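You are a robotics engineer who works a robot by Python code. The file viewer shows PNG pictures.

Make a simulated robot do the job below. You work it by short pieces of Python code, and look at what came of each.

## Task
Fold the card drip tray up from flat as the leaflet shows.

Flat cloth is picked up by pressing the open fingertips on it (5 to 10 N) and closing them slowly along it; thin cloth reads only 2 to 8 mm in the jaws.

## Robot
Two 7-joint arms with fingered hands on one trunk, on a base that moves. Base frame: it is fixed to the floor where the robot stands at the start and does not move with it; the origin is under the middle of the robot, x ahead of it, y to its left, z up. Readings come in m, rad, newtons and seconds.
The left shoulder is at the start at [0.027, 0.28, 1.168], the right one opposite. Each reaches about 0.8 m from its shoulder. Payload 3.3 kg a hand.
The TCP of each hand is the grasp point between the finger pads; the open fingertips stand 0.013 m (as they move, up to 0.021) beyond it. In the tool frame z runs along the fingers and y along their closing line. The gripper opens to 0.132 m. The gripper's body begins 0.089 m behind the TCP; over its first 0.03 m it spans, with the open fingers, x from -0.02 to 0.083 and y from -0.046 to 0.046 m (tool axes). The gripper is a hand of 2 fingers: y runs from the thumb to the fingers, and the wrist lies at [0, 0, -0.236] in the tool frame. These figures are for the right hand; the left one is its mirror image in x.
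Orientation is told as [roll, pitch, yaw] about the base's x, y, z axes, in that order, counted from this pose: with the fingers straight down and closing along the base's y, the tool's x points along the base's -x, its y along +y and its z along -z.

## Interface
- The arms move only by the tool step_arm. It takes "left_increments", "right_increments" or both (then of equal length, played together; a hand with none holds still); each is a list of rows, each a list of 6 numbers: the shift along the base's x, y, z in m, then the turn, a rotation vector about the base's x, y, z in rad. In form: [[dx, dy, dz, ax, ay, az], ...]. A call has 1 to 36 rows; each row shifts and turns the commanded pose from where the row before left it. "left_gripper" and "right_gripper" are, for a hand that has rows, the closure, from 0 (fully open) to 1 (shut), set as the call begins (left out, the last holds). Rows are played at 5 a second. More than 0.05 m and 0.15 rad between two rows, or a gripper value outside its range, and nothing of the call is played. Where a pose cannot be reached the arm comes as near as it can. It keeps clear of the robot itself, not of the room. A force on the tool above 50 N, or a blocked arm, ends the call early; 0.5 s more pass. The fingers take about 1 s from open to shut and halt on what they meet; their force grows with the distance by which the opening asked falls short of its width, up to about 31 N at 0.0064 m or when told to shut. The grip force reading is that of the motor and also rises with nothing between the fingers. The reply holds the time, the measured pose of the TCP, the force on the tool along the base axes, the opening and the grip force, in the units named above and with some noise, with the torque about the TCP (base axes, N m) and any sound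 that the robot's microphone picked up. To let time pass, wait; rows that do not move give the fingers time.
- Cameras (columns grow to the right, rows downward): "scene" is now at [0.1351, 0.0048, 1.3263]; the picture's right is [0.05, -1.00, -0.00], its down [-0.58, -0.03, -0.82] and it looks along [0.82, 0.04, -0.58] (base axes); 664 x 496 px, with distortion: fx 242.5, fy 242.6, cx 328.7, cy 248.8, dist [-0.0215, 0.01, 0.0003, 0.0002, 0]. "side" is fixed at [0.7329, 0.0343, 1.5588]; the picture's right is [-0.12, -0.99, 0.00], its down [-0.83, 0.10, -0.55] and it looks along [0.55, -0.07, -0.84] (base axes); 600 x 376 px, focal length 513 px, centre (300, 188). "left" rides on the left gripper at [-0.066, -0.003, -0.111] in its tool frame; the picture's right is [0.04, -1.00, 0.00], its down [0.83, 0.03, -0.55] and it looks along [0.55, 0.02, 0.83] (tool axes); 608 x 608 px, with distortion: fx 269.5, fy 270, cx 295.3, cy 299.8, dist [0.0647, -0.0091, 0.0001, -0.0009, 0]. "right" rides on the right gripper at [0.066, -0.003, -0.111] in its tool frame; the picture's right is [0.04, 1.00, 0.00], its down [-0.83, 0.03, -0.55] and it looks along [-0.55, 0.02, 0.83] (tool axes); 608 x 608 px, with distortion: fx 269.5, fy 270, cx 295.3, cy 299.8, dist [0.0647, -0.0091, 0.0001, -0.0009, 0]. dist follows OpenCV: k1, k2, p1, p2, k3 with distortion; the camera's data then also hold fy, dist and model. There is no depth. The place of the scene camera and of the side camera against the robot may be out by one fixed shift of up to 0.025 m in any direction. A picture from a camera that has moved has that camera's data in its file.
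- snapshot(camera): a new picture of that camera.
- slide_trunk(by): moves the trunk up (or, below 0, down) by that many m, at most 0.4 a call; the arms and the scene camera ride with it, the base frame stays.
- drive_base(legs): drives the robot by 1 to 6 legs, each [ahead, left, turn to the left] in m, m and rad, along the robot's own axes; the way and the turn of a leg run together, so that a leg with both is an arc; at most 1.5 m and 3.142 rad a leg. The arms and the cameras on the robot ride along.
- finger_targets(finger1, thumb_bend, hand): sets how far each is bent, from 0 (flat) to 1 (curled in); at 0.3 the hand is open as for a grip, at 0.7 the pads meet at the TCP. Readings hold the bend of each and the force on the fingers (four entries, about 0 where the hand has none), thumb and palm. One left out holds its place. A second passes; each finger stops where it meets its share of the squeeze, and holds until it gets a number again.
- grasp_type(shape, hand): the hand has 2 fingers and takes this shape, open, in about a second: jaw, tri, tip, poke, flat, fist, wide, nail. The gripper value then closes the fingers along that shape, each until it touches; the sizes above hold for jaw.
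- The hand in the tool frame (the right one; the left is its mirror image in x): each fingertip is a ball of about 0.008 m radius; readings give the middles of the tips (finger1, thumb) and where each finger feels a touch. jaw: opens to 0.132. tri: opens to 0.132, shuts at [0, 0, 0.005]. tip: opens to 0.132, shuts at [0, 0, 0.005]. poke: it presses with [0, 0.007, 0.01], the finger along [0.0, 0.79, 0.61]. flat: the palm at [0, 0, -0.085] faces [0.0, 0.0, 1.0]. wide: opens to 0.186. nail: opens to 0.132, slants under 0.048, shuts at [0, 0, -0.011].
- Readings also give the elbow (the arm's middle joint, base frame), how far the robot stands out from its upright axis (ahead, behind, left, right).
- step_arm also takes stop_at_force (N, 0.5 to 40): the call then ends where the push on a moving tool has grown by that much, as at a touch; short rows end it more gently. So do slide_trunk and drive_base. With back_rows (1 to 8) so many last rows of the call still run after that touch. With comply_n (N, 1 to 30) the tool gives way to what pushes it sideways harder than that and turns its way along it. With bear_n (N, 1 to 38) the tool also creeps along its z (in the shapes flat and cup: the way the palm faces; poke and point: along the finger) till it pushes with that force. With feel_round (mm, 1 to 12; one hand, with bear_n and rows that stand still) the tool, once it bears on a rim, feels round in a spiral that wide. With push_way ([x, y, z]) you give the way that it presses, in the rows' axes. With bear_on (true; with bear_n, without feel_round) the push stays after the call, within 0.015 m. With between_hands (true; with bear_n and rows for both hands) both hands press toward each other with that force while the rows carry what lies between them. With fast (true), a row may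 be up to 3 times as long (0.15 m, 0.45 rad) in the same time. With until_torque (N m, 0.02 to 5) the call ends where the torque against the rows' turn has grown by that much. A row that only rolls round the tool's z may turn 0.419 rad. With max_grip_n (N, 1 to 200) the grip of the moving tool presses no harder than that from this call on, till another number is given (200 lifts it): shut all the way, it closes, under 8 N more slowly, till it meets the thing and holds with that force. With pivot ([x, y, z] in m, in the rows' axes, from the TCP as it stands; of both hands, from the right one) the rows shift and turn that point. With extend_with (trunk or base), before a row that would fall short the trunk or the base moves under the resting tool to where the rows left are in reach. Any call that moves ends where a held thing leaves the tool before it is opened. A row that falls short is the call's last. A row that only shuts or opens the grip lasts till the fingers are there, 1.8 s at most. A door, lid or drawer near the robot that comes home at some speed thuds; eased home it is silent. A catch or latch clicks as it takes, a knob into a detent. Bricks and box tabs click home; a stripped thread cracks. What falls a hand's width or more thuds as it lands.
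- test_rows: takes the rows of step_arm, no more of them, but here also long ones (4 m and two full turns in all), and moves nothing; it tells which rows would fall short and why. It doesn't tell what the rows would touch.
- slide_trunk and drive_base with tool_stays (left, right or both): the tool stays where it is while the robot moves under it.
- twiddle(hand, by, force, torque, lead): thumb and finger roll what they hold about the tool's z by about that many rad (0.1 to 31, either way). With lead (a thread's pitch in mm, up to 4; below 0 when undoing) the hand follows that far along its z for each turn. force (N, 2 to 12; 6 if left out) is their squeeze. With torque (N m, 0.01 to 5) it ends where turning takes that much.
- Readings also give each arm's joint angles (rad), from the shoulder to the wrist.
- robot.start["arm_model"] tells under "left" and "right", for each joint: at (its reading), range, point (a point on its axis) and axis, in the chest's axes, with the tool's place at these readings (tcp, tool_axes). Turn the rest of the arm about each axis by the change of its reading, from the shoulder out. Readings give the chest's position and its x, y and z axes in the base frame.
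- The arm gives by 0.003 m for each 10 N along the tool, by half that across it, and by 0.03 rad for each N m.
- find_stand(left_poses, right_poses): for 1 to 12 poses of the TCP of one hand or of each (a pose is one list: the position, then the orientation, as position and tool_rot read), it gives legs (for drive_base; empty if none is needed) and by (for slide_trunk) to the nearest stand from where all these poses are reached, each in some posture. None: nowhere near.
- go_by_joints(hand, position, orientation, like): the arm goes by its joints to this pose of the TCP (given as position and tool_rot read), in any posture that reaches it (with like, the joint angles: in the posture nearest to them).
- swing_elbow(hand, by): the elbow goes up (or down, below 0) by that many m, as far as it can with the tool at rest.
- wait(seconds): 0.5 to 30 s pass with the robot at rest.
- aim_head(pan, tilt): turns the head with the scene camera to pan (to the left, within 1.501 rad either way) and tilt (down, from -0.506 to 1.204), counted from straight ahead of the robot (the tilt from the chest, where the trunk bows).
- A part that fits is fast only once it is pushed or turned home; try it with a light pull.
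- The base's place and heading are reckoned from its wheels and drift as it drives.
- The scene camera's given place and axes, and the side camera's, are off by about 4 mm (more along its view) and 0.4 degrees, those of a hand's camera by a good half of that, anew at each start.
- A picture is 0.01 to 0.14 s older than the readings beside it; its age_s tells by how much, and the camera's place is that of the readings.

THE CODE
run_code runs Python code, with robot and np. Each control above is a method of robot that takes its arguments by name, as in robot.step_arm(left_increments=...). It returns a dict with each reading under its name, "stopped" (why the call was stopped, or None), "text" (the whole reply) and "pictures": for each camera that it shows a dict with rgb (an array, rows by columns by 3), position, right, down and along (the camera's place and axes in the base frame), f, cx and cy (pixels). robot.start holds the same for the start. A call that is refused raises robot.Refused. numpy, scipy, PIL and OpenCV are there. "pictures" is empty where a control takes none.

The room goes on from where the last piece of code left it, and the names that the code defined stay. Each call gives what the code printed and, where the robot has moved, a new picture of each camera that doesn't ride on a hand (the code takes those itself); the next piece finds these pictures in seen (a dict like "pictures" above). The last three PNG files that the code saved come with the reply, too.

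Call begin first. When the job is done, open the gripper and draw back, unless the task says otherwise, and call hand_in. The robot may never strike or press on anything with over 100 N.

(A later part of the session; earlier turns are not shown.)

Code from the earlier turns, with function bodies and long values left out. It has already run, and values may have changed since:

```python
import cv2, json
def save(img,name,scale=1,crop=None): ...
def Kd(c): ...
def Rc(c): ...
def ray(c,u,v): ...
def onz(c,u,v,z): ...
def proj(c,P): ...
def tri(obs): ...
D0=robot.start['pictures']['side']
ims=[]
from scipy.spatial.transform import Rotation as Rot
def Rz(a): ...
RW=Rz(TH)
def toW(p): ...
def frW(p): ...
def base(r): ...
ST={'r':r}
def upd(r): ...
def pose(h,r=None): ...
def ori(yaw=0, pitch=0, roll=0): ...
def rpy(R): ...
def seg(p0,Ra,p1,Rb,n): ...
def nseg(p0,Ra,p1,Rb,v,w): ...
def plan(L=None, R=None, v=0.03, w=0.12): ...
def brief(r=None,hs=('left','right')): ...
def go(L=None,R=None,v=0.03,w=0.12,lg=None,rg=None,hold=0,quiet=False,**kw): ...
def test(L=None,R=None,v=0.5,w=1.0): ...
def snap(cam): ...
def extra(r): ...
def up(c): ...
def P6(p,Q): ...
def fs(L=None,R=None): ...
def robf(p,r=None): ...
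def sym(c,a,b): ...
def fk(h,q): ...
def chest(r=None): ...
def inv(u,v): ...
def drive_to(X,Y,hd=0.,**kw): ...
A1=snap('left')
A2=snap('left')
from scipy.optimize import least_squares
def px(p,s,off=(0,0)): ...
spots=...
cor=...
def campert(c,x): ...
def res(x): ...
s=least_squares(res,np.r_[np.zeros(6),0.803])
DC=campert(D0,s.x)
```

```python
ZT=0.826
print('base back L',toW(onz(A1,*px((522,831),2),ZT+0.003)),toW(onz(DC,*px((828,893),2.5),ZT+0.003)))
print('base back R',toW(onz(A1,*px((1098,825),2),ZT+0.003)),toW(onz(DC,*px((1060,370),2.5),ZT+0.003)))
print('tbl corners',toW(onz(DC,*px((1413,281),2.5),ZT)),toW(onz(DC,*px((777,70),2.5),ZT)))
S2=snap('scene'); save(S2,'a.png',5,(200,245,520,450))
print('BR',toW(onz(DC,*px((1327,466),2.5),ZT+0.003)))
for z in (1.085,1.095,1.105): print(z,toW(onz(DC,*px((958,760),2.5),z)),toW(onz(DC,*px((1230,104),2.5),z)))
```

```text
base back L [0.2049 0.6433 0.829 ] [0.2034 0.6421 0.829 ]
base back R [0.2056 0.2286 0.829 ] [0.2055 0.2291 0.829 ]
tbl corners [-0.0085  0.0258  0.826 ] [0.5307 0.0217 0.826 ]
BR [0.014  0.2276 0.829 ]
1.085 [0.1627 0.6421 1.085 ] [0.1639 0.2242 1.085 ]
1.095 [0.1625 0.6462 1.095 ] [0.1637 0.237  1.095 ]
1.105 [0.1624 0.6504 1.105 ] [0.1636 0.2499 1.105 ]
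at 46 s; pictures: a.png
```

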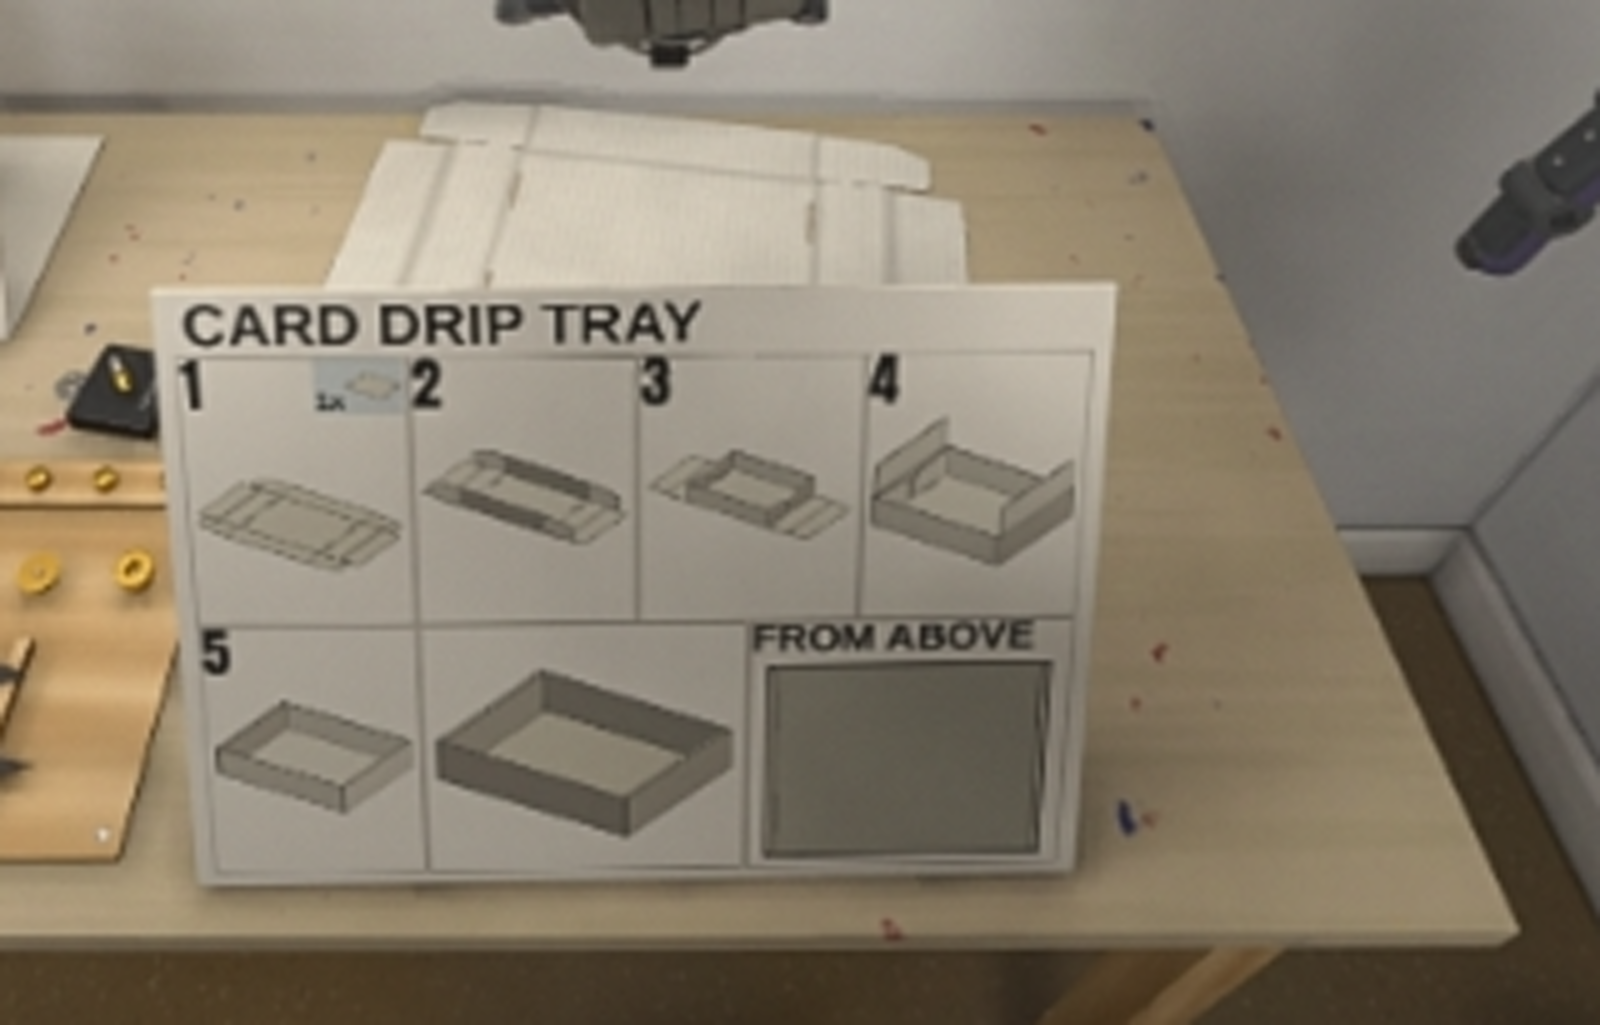

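```python
def cal_scene():
    pr=[((310,157),(284,446)),((239,205),(227,503)),((1037,129),(964,389)),((1147,124),(1079,377)),((1273,434),(1139,720)),((90,328),(115,636))]
    def f(x):
        C=campert(S2,np.r_[x,0,0,0]); return np.concatenate([proj(C,onz(A2,*px(b,2),ZT))[0]-px(a,5,(200,245)) for a,b in pr])
    s=least_squares(f,np.zeros(3)); print(s.x,s.x@RW,np.round(s.fun,1)); return s.x
SOFF=cal_scene()
go(L=[([0.2,0.6,1.2],ori(0,25)),([0.08,0.72,1.2],ori(0,0))])
test(R=[([0.10,0.13,1.15],ori(90,0))])
go(R=[([0.10,0.13,1.15],ori(90,0))],rg=1)
r=upd(robot.slide_trunk(by=-0.12)); brief()
```

```text
[-0.0028 -0.0004  0.0047] [-0.0019  0.0022  0.0047] [-0.  -0.1 -0.   0.2  0.2 -0.1  0.2 -0.  -0.3  0.1 -0.  -0. ]
 l p[0.0799 0.7205 1.2014] z[ 0.  0. -1.] y[0. 1. 0.] F[-0.4  0.6 -0.1] op0.1319 gf0.2 ff[0.1, 0.0, 0.0, 0.0] el[-0.08  0.86  1.53]
 t 49.7 stopped None {}
every row is in reach
right fingertips at the last pose, as now bent (base frame): [[1.24, -0.46, 1.146], [1.322, -0.337, 1.146]]
 r p[0.0962 0.1288 1.1497] z[-0. -0. -1.] y[-1. -0.  0.] F[-0.2  0.1 -0.3] op0.0753 gf0.1 ff[0.1, 0.0, 0.0, 0.1] el[-0.06 -0.01  1.51]
 t 52.9 stopped None {}
  !! off right [-0.0038 -0.0012 -0.0003] 0.001
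 l p[0.0795 0.7222 1.08  ] z[ 0.  0. -1.] y[0. 1. 0.] F[-0.3 -0.2  0.4] op0.1319 gf0.0 ff[0.0, 0.0, 0.1, 0.1] el[-0.06  0.88  1.39]
 r p[0.0974 0.1302 1.0312] z[ 0. -0. -1.] y[-1.  0. -0.] F[-0.6 -0.  -0.3] op0.0317 gf0.0 ff[0.1, 0.0, 0.0, 0.0] el[-0.04 -0.02  1.35]
 t 55.0 stopped None {}
at 55 s; pictures: scene, side
```

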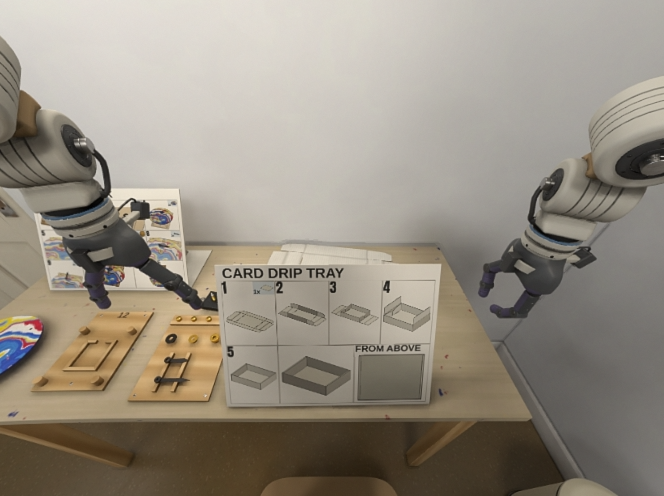

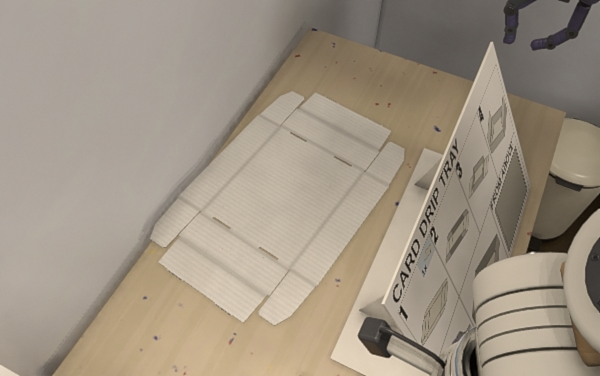

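```python
r=go(R=([0.10,0.13,0.865],ori(90,0)),rg=1,hold=3)
print(r['right_fingertips'],r['right_bend'])
r=go(R=([0.10,0.13,0.815],ori(90,0)),v=0.002,stop_at_force=2.5)
print(r['text'])
```

```text
r p[0.1015 0.1284 0.862 ] z[-0.  0. -1.] y[-1.  0.  0.] F[-0.8  1.4  0.4] op0.0005 gf31.1 ff[0.1, 0.1, 0.0, 0.0] el[-0.01 -0.01  1.26]
 t 59.3 stopped None {}
  !! off right [ 0.0015 -0.0016 -0.003 ] 0.003
[[0.001, 0.0027, 0.0053], [0.0002, -0.0053, 0.0035]] [0.72, 0.71]
  >> stopped in row 17 (right hand): the force on the tool changed by as much as was asked; the commanded pose now lies on the row's line, as far along as the tool got
 r p[0.1006 0.1321 0.8346] z[-0.  0. -1.] y[-1.  0.  0.] F[-0.6 -0.7  2.3] op0.0005 gf30.8 ff[0.1, 0.1, 0.0, 0.1] el[-0.01  0.    1.25]
 t 63.3 stopped stopped in row 17 (right hand): the force on the tool changed by as much as was asked; the commanded pose now lies on the row's line, as far along as the tool got {}
  !! off right [0.0006 0.0021 0.0196] 0.001
t: 63.3
left_position: [0.7772, -0.0865, 1.0793]
left_tool_rot: [0.004, 0.0, 0.983]
left_wrist_force: [-0.5, -0.4, -0.6]
left_moment: [-0.03, 0.0, 0.0]
left_opening: 0.1319
left_finger_force: 0.1
left_shape: jaw
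left_bend: [0.3, 0.3]
left_finger forces: [0.1, 0.1, 0.0, 0.0, 0.0, 0.0]
left_fingertips: [[-0.0001, 0.0746, 0.0052], [0.0002, -0.0752, 0.0057]]
left_joint angles: [2.258, 0.712, -1.946, 1.969, -1.461, 0.487, -1.951]
left_elbow: [0.567, -0.1184, 1.3873]
right_position: [1.2804, -0.3952, 0.8346]
right_tool_rot: [0.001, 0.0, 2.556]
right_wrist_force: [0.3, -0.9, 2.3]
right_moment: [-0.01, -0.01, 0.0]
right_opening: 0.0005
right_finger_force: 30.8
right_shape: jaw
right_bend: [0.72, 0.71]
right_finger forces: [0.1, 0.1, 0.0, 0.0, 0.0, 0.1]
right_fingertips: [[0.001, 0.0027, 0.0053], [0.0002, -0.0053, 0.0035]]
right_joint angles: [1.648, 0.63, -2.15, 1.712, -1.026, -0.024, -0.513]
right_elbow: [1.3299, -0.5594, 1.2457]
right joints allow a turn about the tool's z of: [3.665, -2.618]
trunk travel left (down, up): [-0.527, 0.234]
robot x, y, heading: [0.8247, -0.5448, 0.979]
stands out: [0.448, 0.312, 0.519, 0.508]
chest position: [0.8275, -0.5415, 1.2456]
chest axes: [[0.5561, 0.8309, -0.0179], [-0.8311, 0.5562, -0.0001], [0.0099, 0.0149, 0.9998]]
head pan, tilt: [-0.002, 0.7]
stopped in row 17 (right hand): the force on the tool changed by as much as was asked; the commanded pose now lies on the row's line, as far along as the tool got
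at 63 s; pictures: scene, side
```

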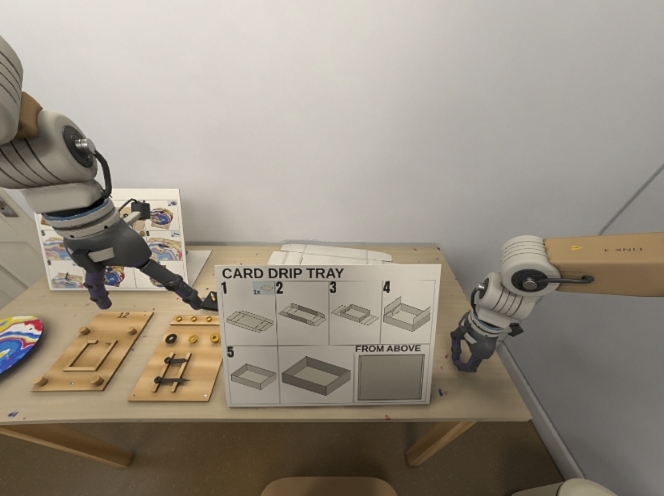

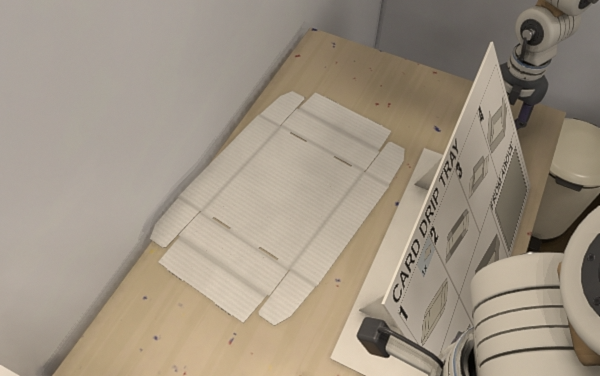

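```python
ZT=0.8215
go(R=[([0.10,0.13,0.87],ori(90,0)),([0.052,0.2,0.888],ori(90,0,20))])
b4=snap('side'); 
r=go(R=([0.052,0.226,0.888],ori(90,0,20)),v=0.0015,stop_at_force=4,hold=3)
af=snap('side'); c=snap('right'); save(c,'a.png',1.5)
save(np.hstack([b4['rgb'][20:260,400:560],af['rgb'][20:260,400:560]]),'b.png',4)
```

```text
r p[0.0518 0.1988 0.888 ] z[ 0.01  0.34 -0.94] y[-1.   -0.   -0.01] F[-0.3  0.5  0.1] op0.0005 gf31.2 ff[0.0, 0.0, 0.0, 0.0] el[-0.06 -0.06  1.25]
 t 64.9 stopped None {}
 r p[0.0511 0.2268 0.8891] z[-0.01  0.34 -0.94] y[-1. -0.  0.] F[-0.5 -1.8  0.7] op0.0005 gf30.8 ff[0.0, 0.1, 0.1, 0.1] el[-0.04 -0.05  1.26]
 t 69.5 stopped None {}
at 70 s; pictures: scene, side, a.png, b.png
```

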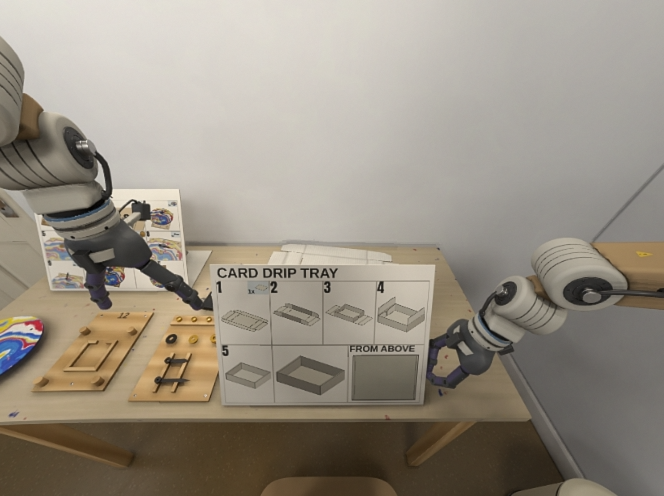

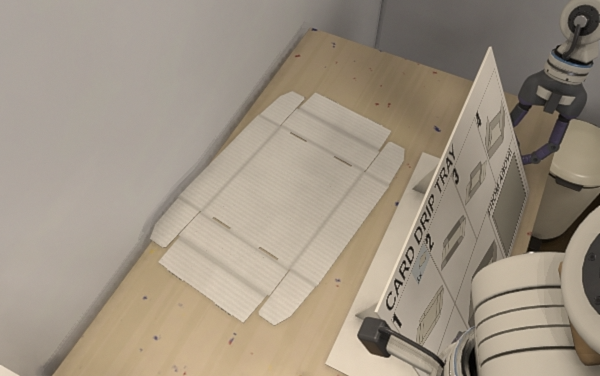

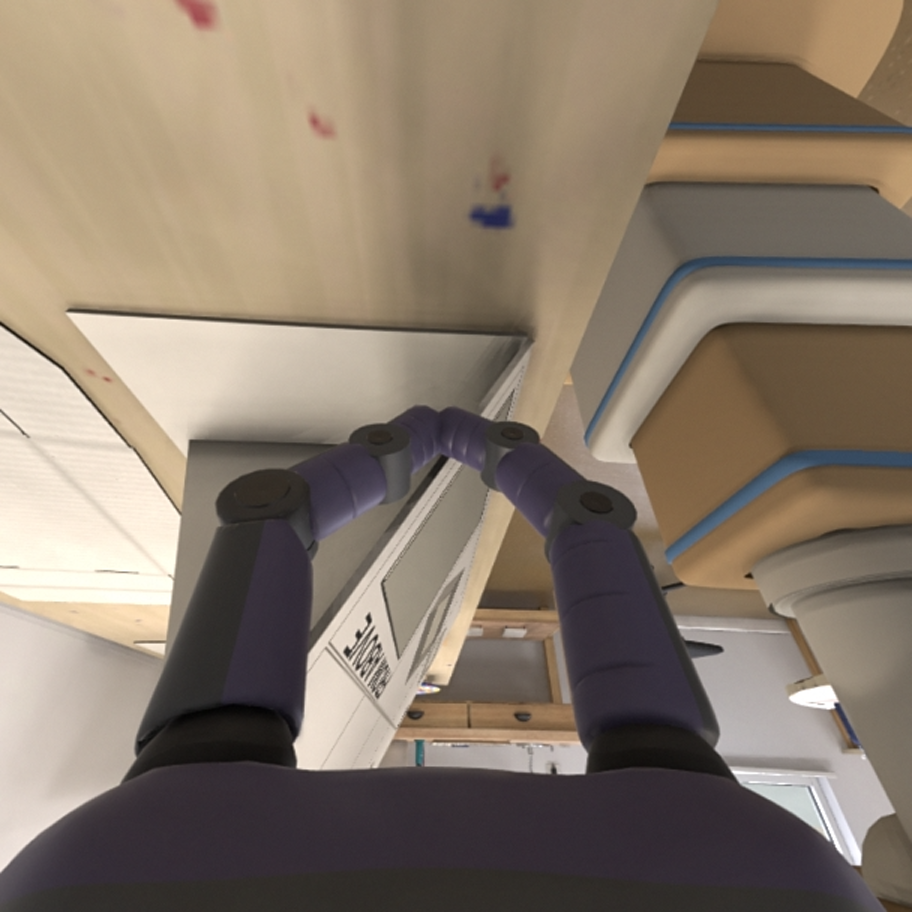

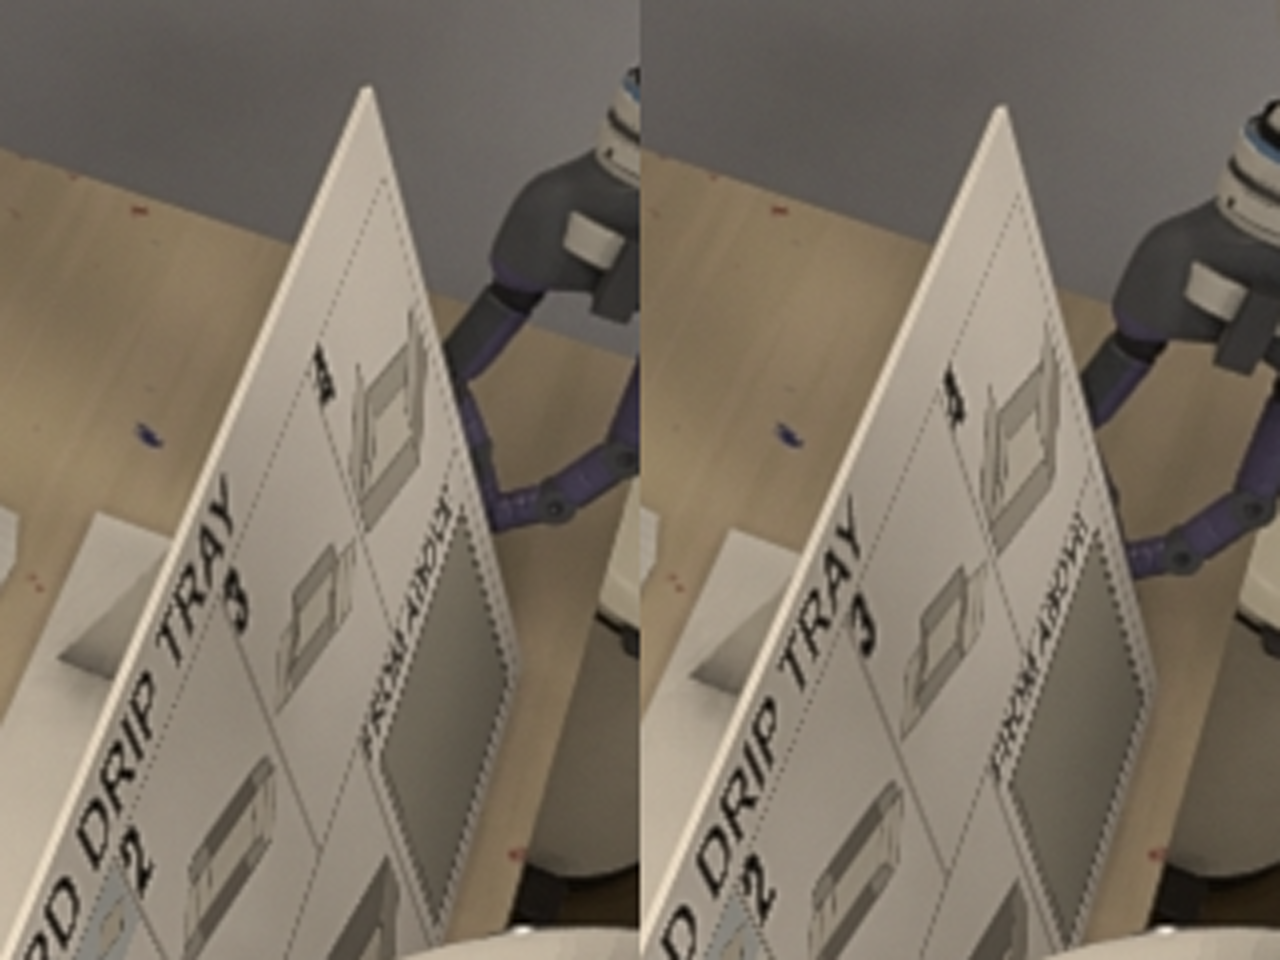

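```python
go(R=[([0.052,0.17,0.9],ori(90,0,20)),([0.06,0.12,1.12],ori(90,0,10))])
c=ims[0]
for z in (0.86,0.88,0.9,0.92): print(z,toW(onz(c,495/1.5,224/1.5,z)),toW(onz(c,481/1.5,181/1.5,z)))
def ortho(c,z,X0,X1,Y0,Y1,s=1000,grid=0.1):
    Xs=np.arange(X1,X0,-1/s);Ys=np.arange(Y1,Y0,-1/s)
    G=np.stack(np.meshgrid(Xs,Ys,indexing='ij'),-1).reshape(-1,2)
    P=frW(np.c_[G,np.full(len(G),z)])
    q=(P-np.array(c['position']))@Rc(c); K,d=Kd(c)
    x=q[:,0]/q[:,2];y=q[:,1]/q[:,2];r2=x*x+y*y;k=1+d[0]*r2+d[1]*r2*r2
    u=K[0,0]*(x*k+2*d[2]*x*y+d[3]*(r2+2*x*x))+K[0,2];v=K[1,1]*(y*k+d[2]*(r2+2*y*y)+2*d[3]*x*y)+K[1,2]
    bad=(q[:,2]<0.01)|(r2>4);u[bad]=-9
    im=cv2.remap(c['rgb'],u.reshape(len(Xs),-1).astype('f'),v.reshape(len(Xs),-1).astype('f'),cv2.INTER_CUBIC)
    if grid:
        for X in np.arange(np.ceil(X0/grid)*grid,X1,grid):
            i=int(round((X1-X)*s)); cv2.line(im,(0,i),(14,i),(255,0,0),1); cv2.putText(im,f'{X:.2f}',(16,i+4),0,0.4,(200,0,0),1)
            for Y in np.arange(np.ceil(Y0/grid)*grid,Y1,grid): cv2.drawMarker(im,(int(round((Y1-Y)*s)),i),(255,0,0),cv2.MARKER_CROSS,7,1)
        for Y in np.arange(np.ceil(Y0/grid)*grid,Y1,grid):
            j=int(round((Y1-Y)*s)); cv2.putText(im,f'{Y:.2f}',(j-15,14),0,0.4,(200,0,0),1)
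    return im
save(ortho(c,0.9,-1.6,-0.3,-0.7,0.1,700),'a.png')
save(c,'b.png',6,(305,70,480,170))
```

```text
r p[0.0618 0.1157 1.1201] z[ 0.    0.18 -0.98] y[-1.  0. -0.] F[-0.7  0.2 -0.3] op0.0005 gf31.3 ff[0.1, 0.0, 0.0, 0.1] el[-0.12 -0.06  1.41]
 t 72.1 stopped None {}
  !! off right [ 0.0018 -0.0043  0.0001] 0.006
0.86 [-0.4437 -0.1069  0.86  ] [-0.451  -0.7871  0.86  ]
0.88 [-0.4363 -0.0456  0.88  ] [-0.4433 -0.696   0.88  ]
0.9 [-0.4289  0.0156  0.9   ] [-0.4356 -0.6049  0.9   ]
0.92 [-0.4215  0.0769  0.92  ] [-0.4278 -0.5139  0.92  ]
at 72 s; pictures: scene, side, a.png, b.png
```

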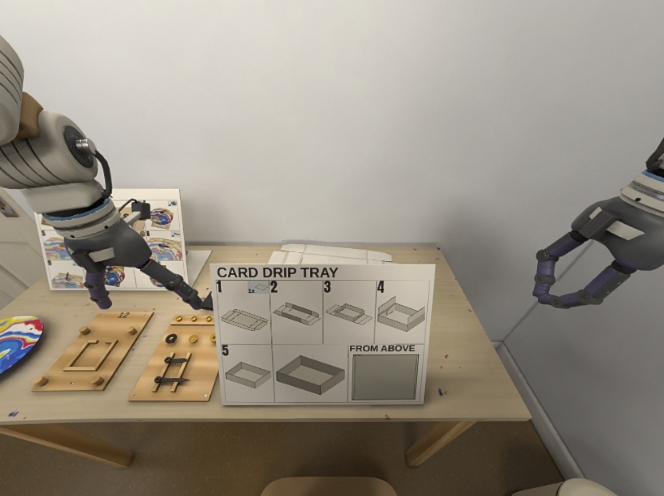

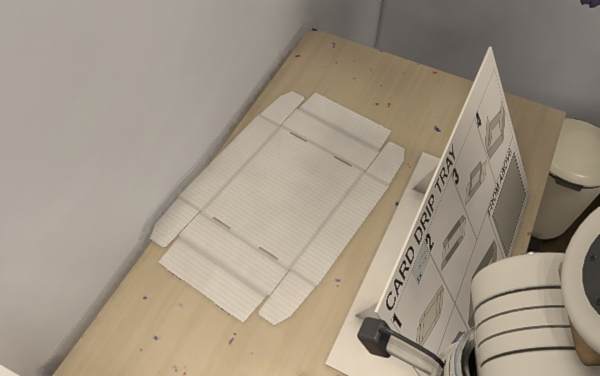

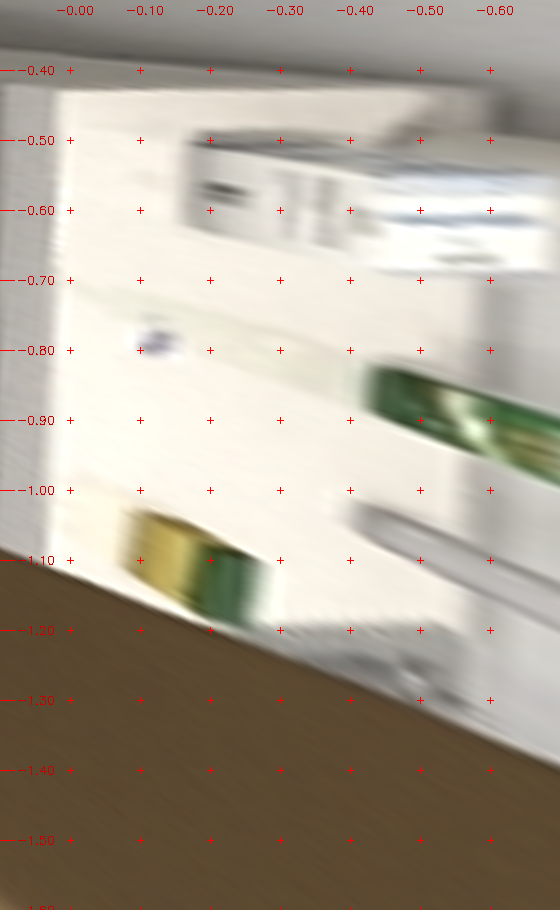

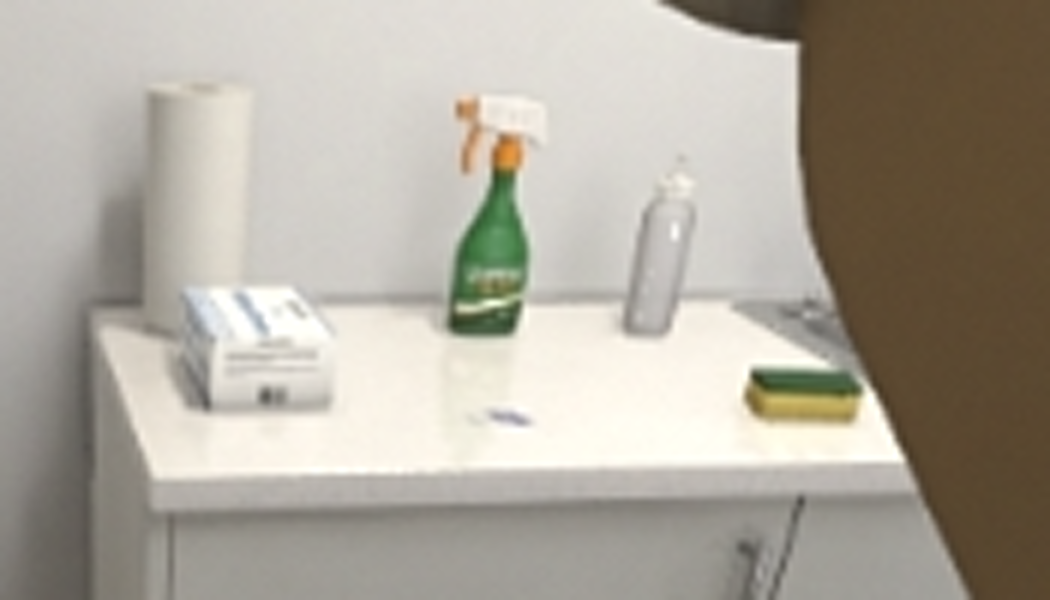

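```python
def frame(z,y):
    z=np.array(z,float);z/=np.linalg.norm(z);y=np.array(y,float);y-=z*(y@z);y/=np.linalg.norm(y)
    return np.stack([np.cross(y,z),y,z],1)
sL=np.array([0.5,0,0.866]);nL=np.array([-0.866,0,0.5]);a=np.radians(35)
QG=frame(-sL*np.cos(a)+np.array([0,1,0])*np.sin(a),-nL)
top=np.array([0.163,0.4445,1.085])
go(L=([0.0,0.85,1.1],ori(0,0)))
r=upd(robot.slide_trunk(by=0.08))
drive_to(-0.2,0.43,0.)
go(R=[([0.12,0.2,1.22],ori(0,0))],rg=0.3)
test(R=[([0.16,0.3,1.2],ori(-70,0)),(top+sL*0.05,QG),(top-sL*0.025,QG)])
```

```text
 l p[0.0008 0.8486 1.0969] z[ 0. -0. -1.] y[0. 1. 0.] F[-0.2 -0.  -0.6] op0.1319 gf0.1 ff[0.1, 0.1, 0.0, 0.0] el[-0.18  0.95  1.39]
 t 73.8 stopped None {}
  !! off left [ 0.0008 -0.0014 -0.0031] 0.004
base (array([-0.205 ,  0.4307]), np.float64(-0.00411102737679625)) None
 r p[0.1179 0.1988 1.2205] z[-0. -0. -1.] y[-0.  1. -0.] F[-0.4 -0.4  0.7] op0.0894 gf0.1 ff[0.1, 0.1, 0.0, 0.1] el[-0.02  0.03  1.53]
 t 80.7 stopped None {}
every row is in reach
right fingertips at the last pose, as now bent (base frame): [[1.07, -0.142, 1.033], [1.018, -0.22, 1.087]]
at 81 s; pictures: scene, side
```

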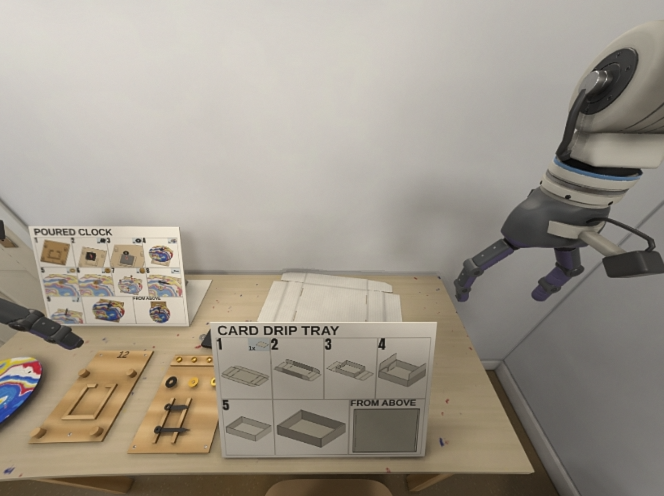

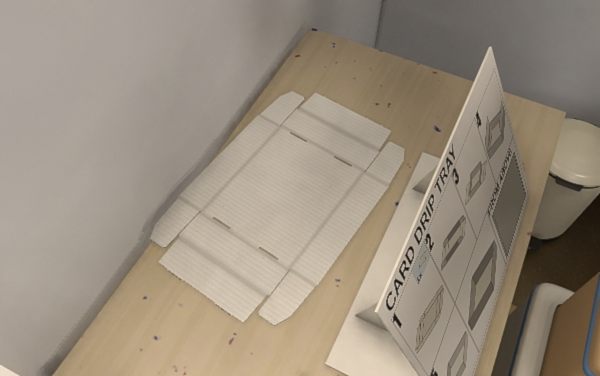

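```python
go(R=[([0.16,0.3,1.2],ori(-70,0)),(top+sL*0.05,QG)],hold=2)
c=snap('right'); 
im=c['rgb'].copy()
for Y in np.arange(0.24,0.66,0.02):
    uv=proj(c,frW([top[0],Y,top[2]]))[0]
    if abs(uv).max()<2000: cv2.circle(im,tuple(int(round(x)) for x in uv),2,(255,0,0),-1)
save(im,'a.png',1.5)
```

```text
r p[0.1901 0.4465 1.1258] z[-0.41  0.57 -0.71] y[ 0.86 -0.   -0.5 ] F[-0.4 -0.6  0.1] op0.0894 gf0.1 ff[0.1, 0.0, 0.1, 0.0] el[0.1  0.17 1.36]
 t 85.1 stopped None {}
  !! off right [ 0.0021  0.002  -0.0025] 0.005
at 85 s; pictures: scene, side, a.png
```

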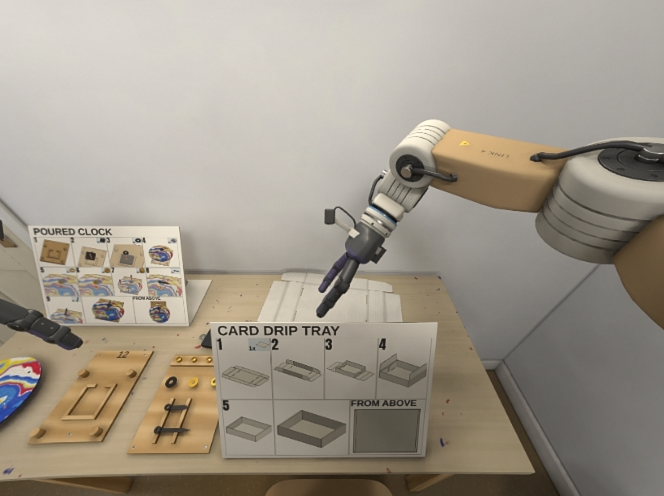

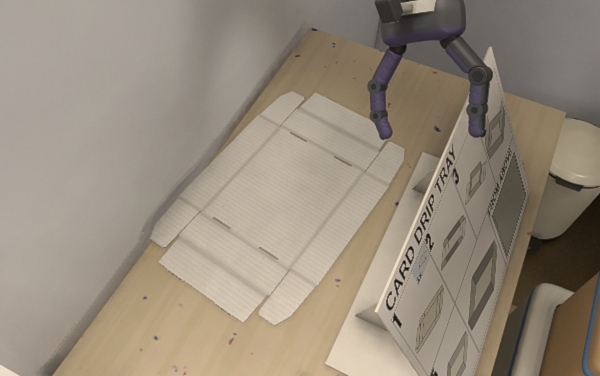

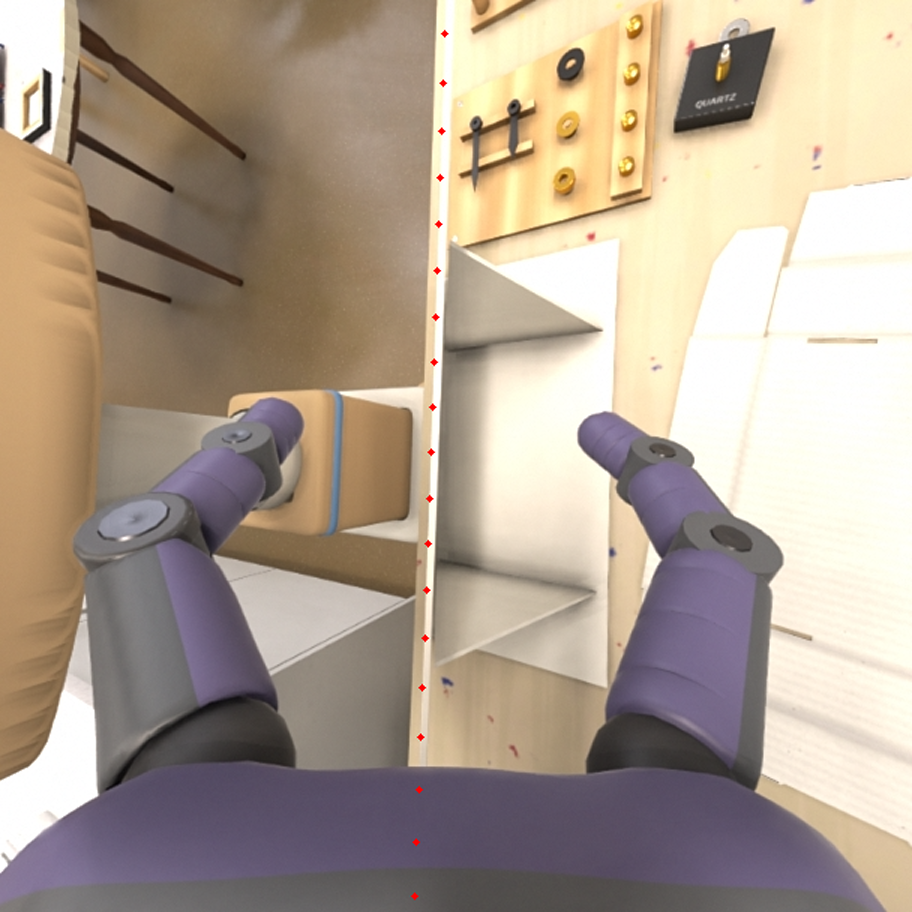

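```python
gp=top-sL*0.035-nL*0.002
go(R=(gp,QG),v=0.015,hold=1)
REF_side=snap('side'); REF_scene=snap('scene'); REF_base=base(ST['r'])
go(R=(gp,QG),rg=0.85,hold=5)
r=go(R=(gp,QG),rg=1.0,hold=6); print(r['right_fingertips'],r['right_moment'])
GP=pose('right')
r=go(R=(gp+[0,0,0.02],QG),v=0.004,hold=4); print(r['right_fingertips'],r['right_moment'])
save(snap('right'),'a.png',1.5)
```

```text
r p[0.1457 0.4466 1.0545] z[-0.4   0.57 -0.71] y[ 0.87 -0.   -0.5 ] F[0.  0.7 0.4] op0.0894 gf0.1 ff[0.0, 0.0, 0.0, 0.0] el[0.1  0.13 1.3 ]
 t 86.8 stopped None {}
 r p[0.1502 0.4412 1.054 ] z[-0.41  0.58 -0.71] y[ 0.86  0.   -0.5 ] F[0.2 0.  0.7] op0.0182 gf0.0 ff[0.1, 0.0, 0.0, 0.0] el[0.11 0.13 1.3 ]
 t 88.4 stopped None {}
  !! off right [ 0.0029 -0.0033  0.0003] 0.006
 r p[0.145  0.4441 1.0539] z[-0.41  0.57 -0.71] y[ 0.87 -0.   -0.5 ] F[-0.4  0.3 -0.9] op0.0005 gf30.7 ff[28.6, 0.0, 27.6, 0.1] el[0.11 0.12 1.3 ]
 t 90.5 stopped None {'right_touch': [[0.0002, 0.0013, 0.0039], [0.0004, -0.0006, 0.0029]]}
[[0.0001, 0.0073, 0.0043], [-0.0004, -0.0058, 0.0021]] [0.0, -0.03, -0.02]
 r p[0.1483 0.4434 1.0751] z[-0.41  0.57 -0.71] y[ 0.87 -0.   -0.5 ] F[ 0.8  0.8 -2.8] op0.0005 gf31.3 ff[29.2, 0.0, 28.0, 0.1] el[0.11 0.12 1.31]
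 t 92.4 stopped None {'right_touch': [[-0.0008, 0.0028, 0.0047], [-0.0005, -0.0011, 0.0031]]}
[[0.0001, 0.0073, 0.0043], [-0.0004, -0.0058, 0.0021]] [0.06, -0.08, 0.01]
at 92 s; pictures: scene, side, a.png
```

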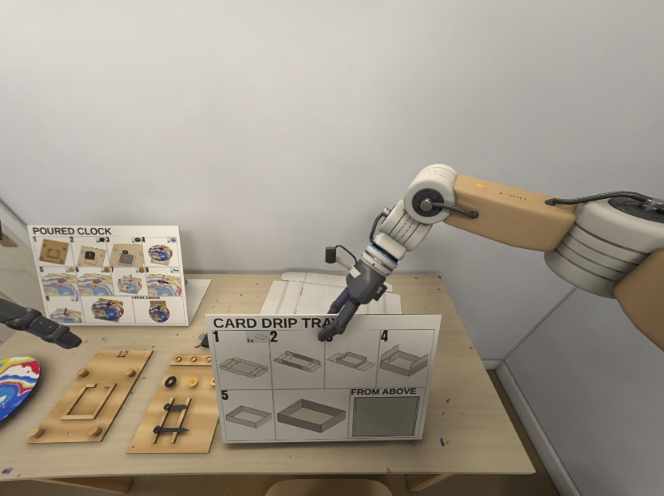

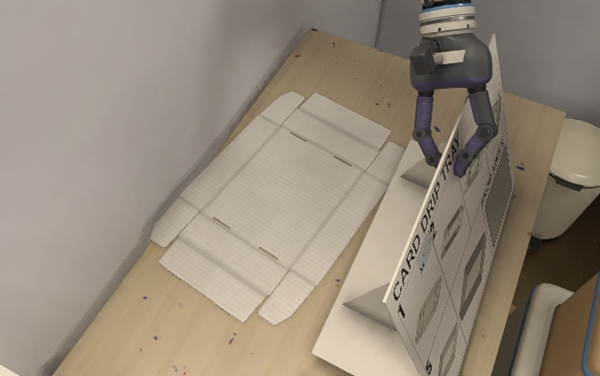

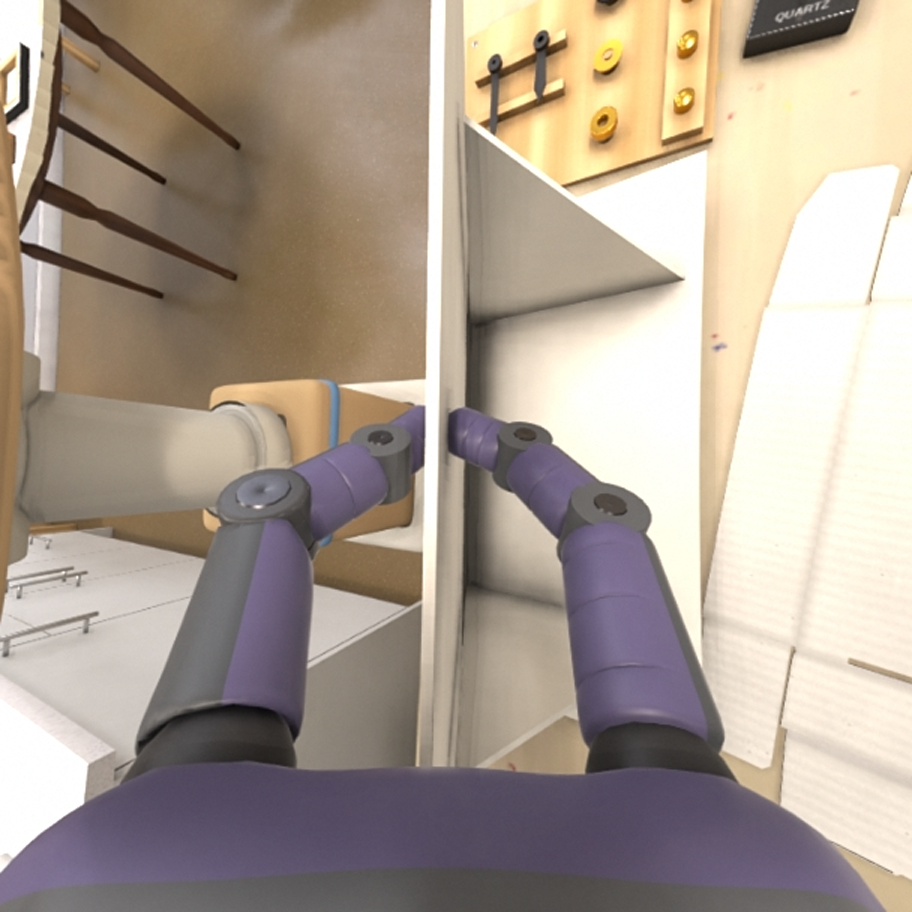

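```python
r=upd(robot.slide_trunk(by=0.14)); extra(r); brief()
print(r['trunk travel left (down, up)'])
drive_to(-0.65,0.62,0.)
brief()
```

```text
l p[0.0745 0.8521 1.3178] z[-0. -0. -1.] y[ 0.01  1.   -0.  ] F[-0.1  0.4 -0.4] op0.1319 gf0.0 ff[0.0, 0.0, 0.0, 0.0] el[-0.12  0.95  1.62]
 r p[0.1484 0.4451 1.2143] z[-0.41  0.57 -0.71] y[ 0.87 -0.   -0.5 ] F[-0.7 -0.6 -2.4] op0.0005 gf31.2 ff[29.1, 0.0, 28.2, 0.1] el[0.1  0.14 1.43]
 t 94.7 stopped None {'right_touch': [[0.0, 0.0024, 0.0038], [-0.0002, -0.0014, 0.003]]}
[-0.748, 0.013]
base (array([-0.6492,  0.6213]), np.float64(-0.018111027376796263)) None
 l p[-0.3646  1.0404  1.3194] z[ 0. -0. -1.] y[0.02 1.   0.  ] F[ 0.4 -0.   1.2] op0.1319 gf0.2 ff[0.0, 0.0, 0.0, 0.1] el[-0.55  1.14  1.62]
 r p[-0.2972  0.6333  1.2154] z[-0.4   0.58 -0.71] y[ 0.87 -0.01 -0.5 ] F[ 0.1  0.6 -2.6] op0.0005 gf31.2 ff[29.3, 0.1, 28.2, 0.0] el[-0.34  0.33  1.42]
 t 98.1 stopped None {'right_touch': [[-0.0007, 0.0017, 0.0041], [0.0001, -0.0015, 0.0031]]}
at 98 s; pictures: scene, side
```

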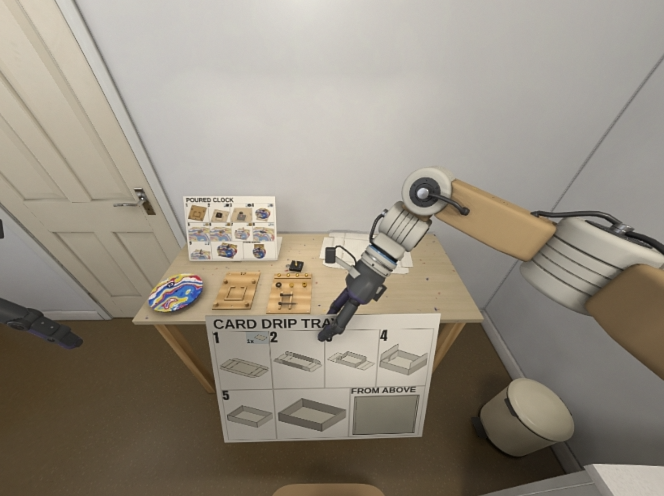

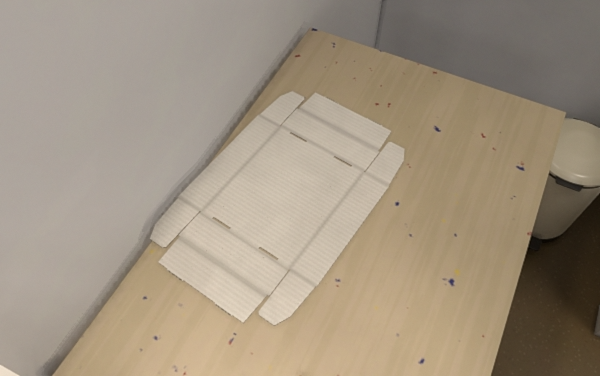

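```python
SIDE_EMPTY=seen['side']
Q2=Rz(-np.pi/2)@QG
test(R=[([-0.22,0.58,1.215],Rz(-np.pi/4)@QG),([-0.16,0.53,1.215],Q2)])
go(R=[([-0.22,0.58,1.215],Rz(-np.pi/4)@QG),([-0.16,0.53,1.215],Q2)],v=0.015,w=0.07,hold=2)
drive_to(-0.70,0.62,-np.pi/2)
brief()
```

```text
right hand would fall short: row 1, 2 (row 1: joint 5, 7 at its end (1 is at the shoulder); short by 0.053 m and 0.454 rad; another posture of the arm reaches the last pose; with extend_with the robot looks for a place from which the rows are in reach)
right fingertips at the last pose, as now bent (base frame): [[0.81, -0.394, 1.208], [0.801, -0.388, 1.215]]
  >> right hand out of reach, approached as far as the arm can: row 6 (row 6: joint 5, 7 at its end (1 is at the shoulder); short by 0.007 m and 0.07 rad)
 r p[-0.2625  0.6105  1.2137] z[-0.2   0.68 -0.71] y[ 0.82 -0.28 -0.5 ] F[ 0.3  0.2 -2.2] op0.0005 gf31.3 ff[29.5, 0.0, 28.3, 0.0] el[-0.36  0.28  1.38]
 t 100.3 stopped None {'right_touch': [[-0.0001, 0.0015, 0.0044], [0.0002, -0.0014, 0.0027]]}
  !! off right [-0.1025  0.0805 -0.0013] 1.239
base (array([-0.6979,  0.6196]), np.float64(-1.6011110273767963)) None
 l p[-0.2857  0.3303  1.3205] z[ 0.  0. -1.] y[ 1.   -0.03  0.  ] F[0.2 0.1 0. ] op0.1319 gf0.1 ff[0.0, 0.1, 0.1, 0.0] el[-0.18  0.52  1.62]
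 r p[-0.7142  0.236   1.2123] z[ 0.68  0.19 -0.7 ] y[-0.29 -0.82 -0.5 ] F[ 0.6  0.7 -3.2] op0.0007 gf31.3 ff[28.8, 0.0, 27.8, 0.1] el[-1.05  0.33  1.38]
 t 104.9 stopped None {'right_touch': [[-0.0004, 0.0021, 0.0034], [0.0009, -0.0006, 0.0031]]}
at 105 s; pictures: scene, side
```

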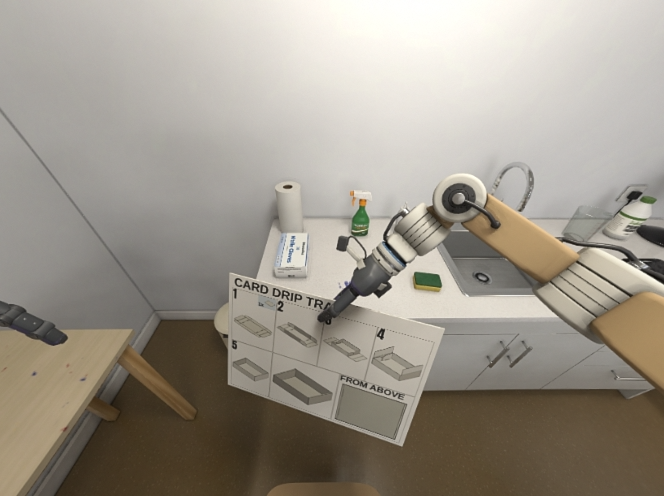

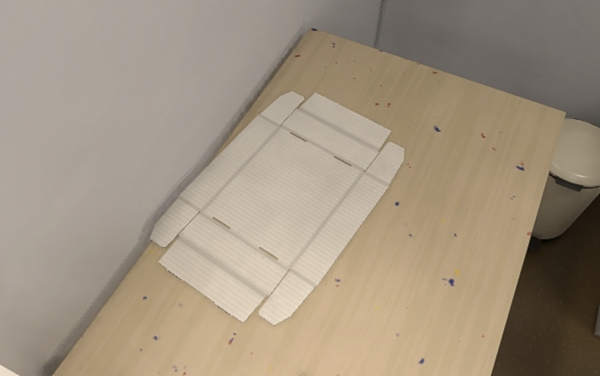

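```python
print(ST['r']['right_joint angles'])
def scn():
    c=snap('scene'); c=dict(c); h=base(ST['r'])[1]
    c['position']=np.array(c['position'])+RW@Rz(h)@(SOFF@RW); return c
C=scn(); save(ortho(C,0.9,-1.3,-0.3,-0.65,0.15,900),'a.png')
save(C,'b.png',5,(230,170,490,340))
```

```text
[1.236, 0.29, -1.014, 1.353, -1.435, 0.194, 3.044]
at 105 s; pictures: a.png, b.png
```

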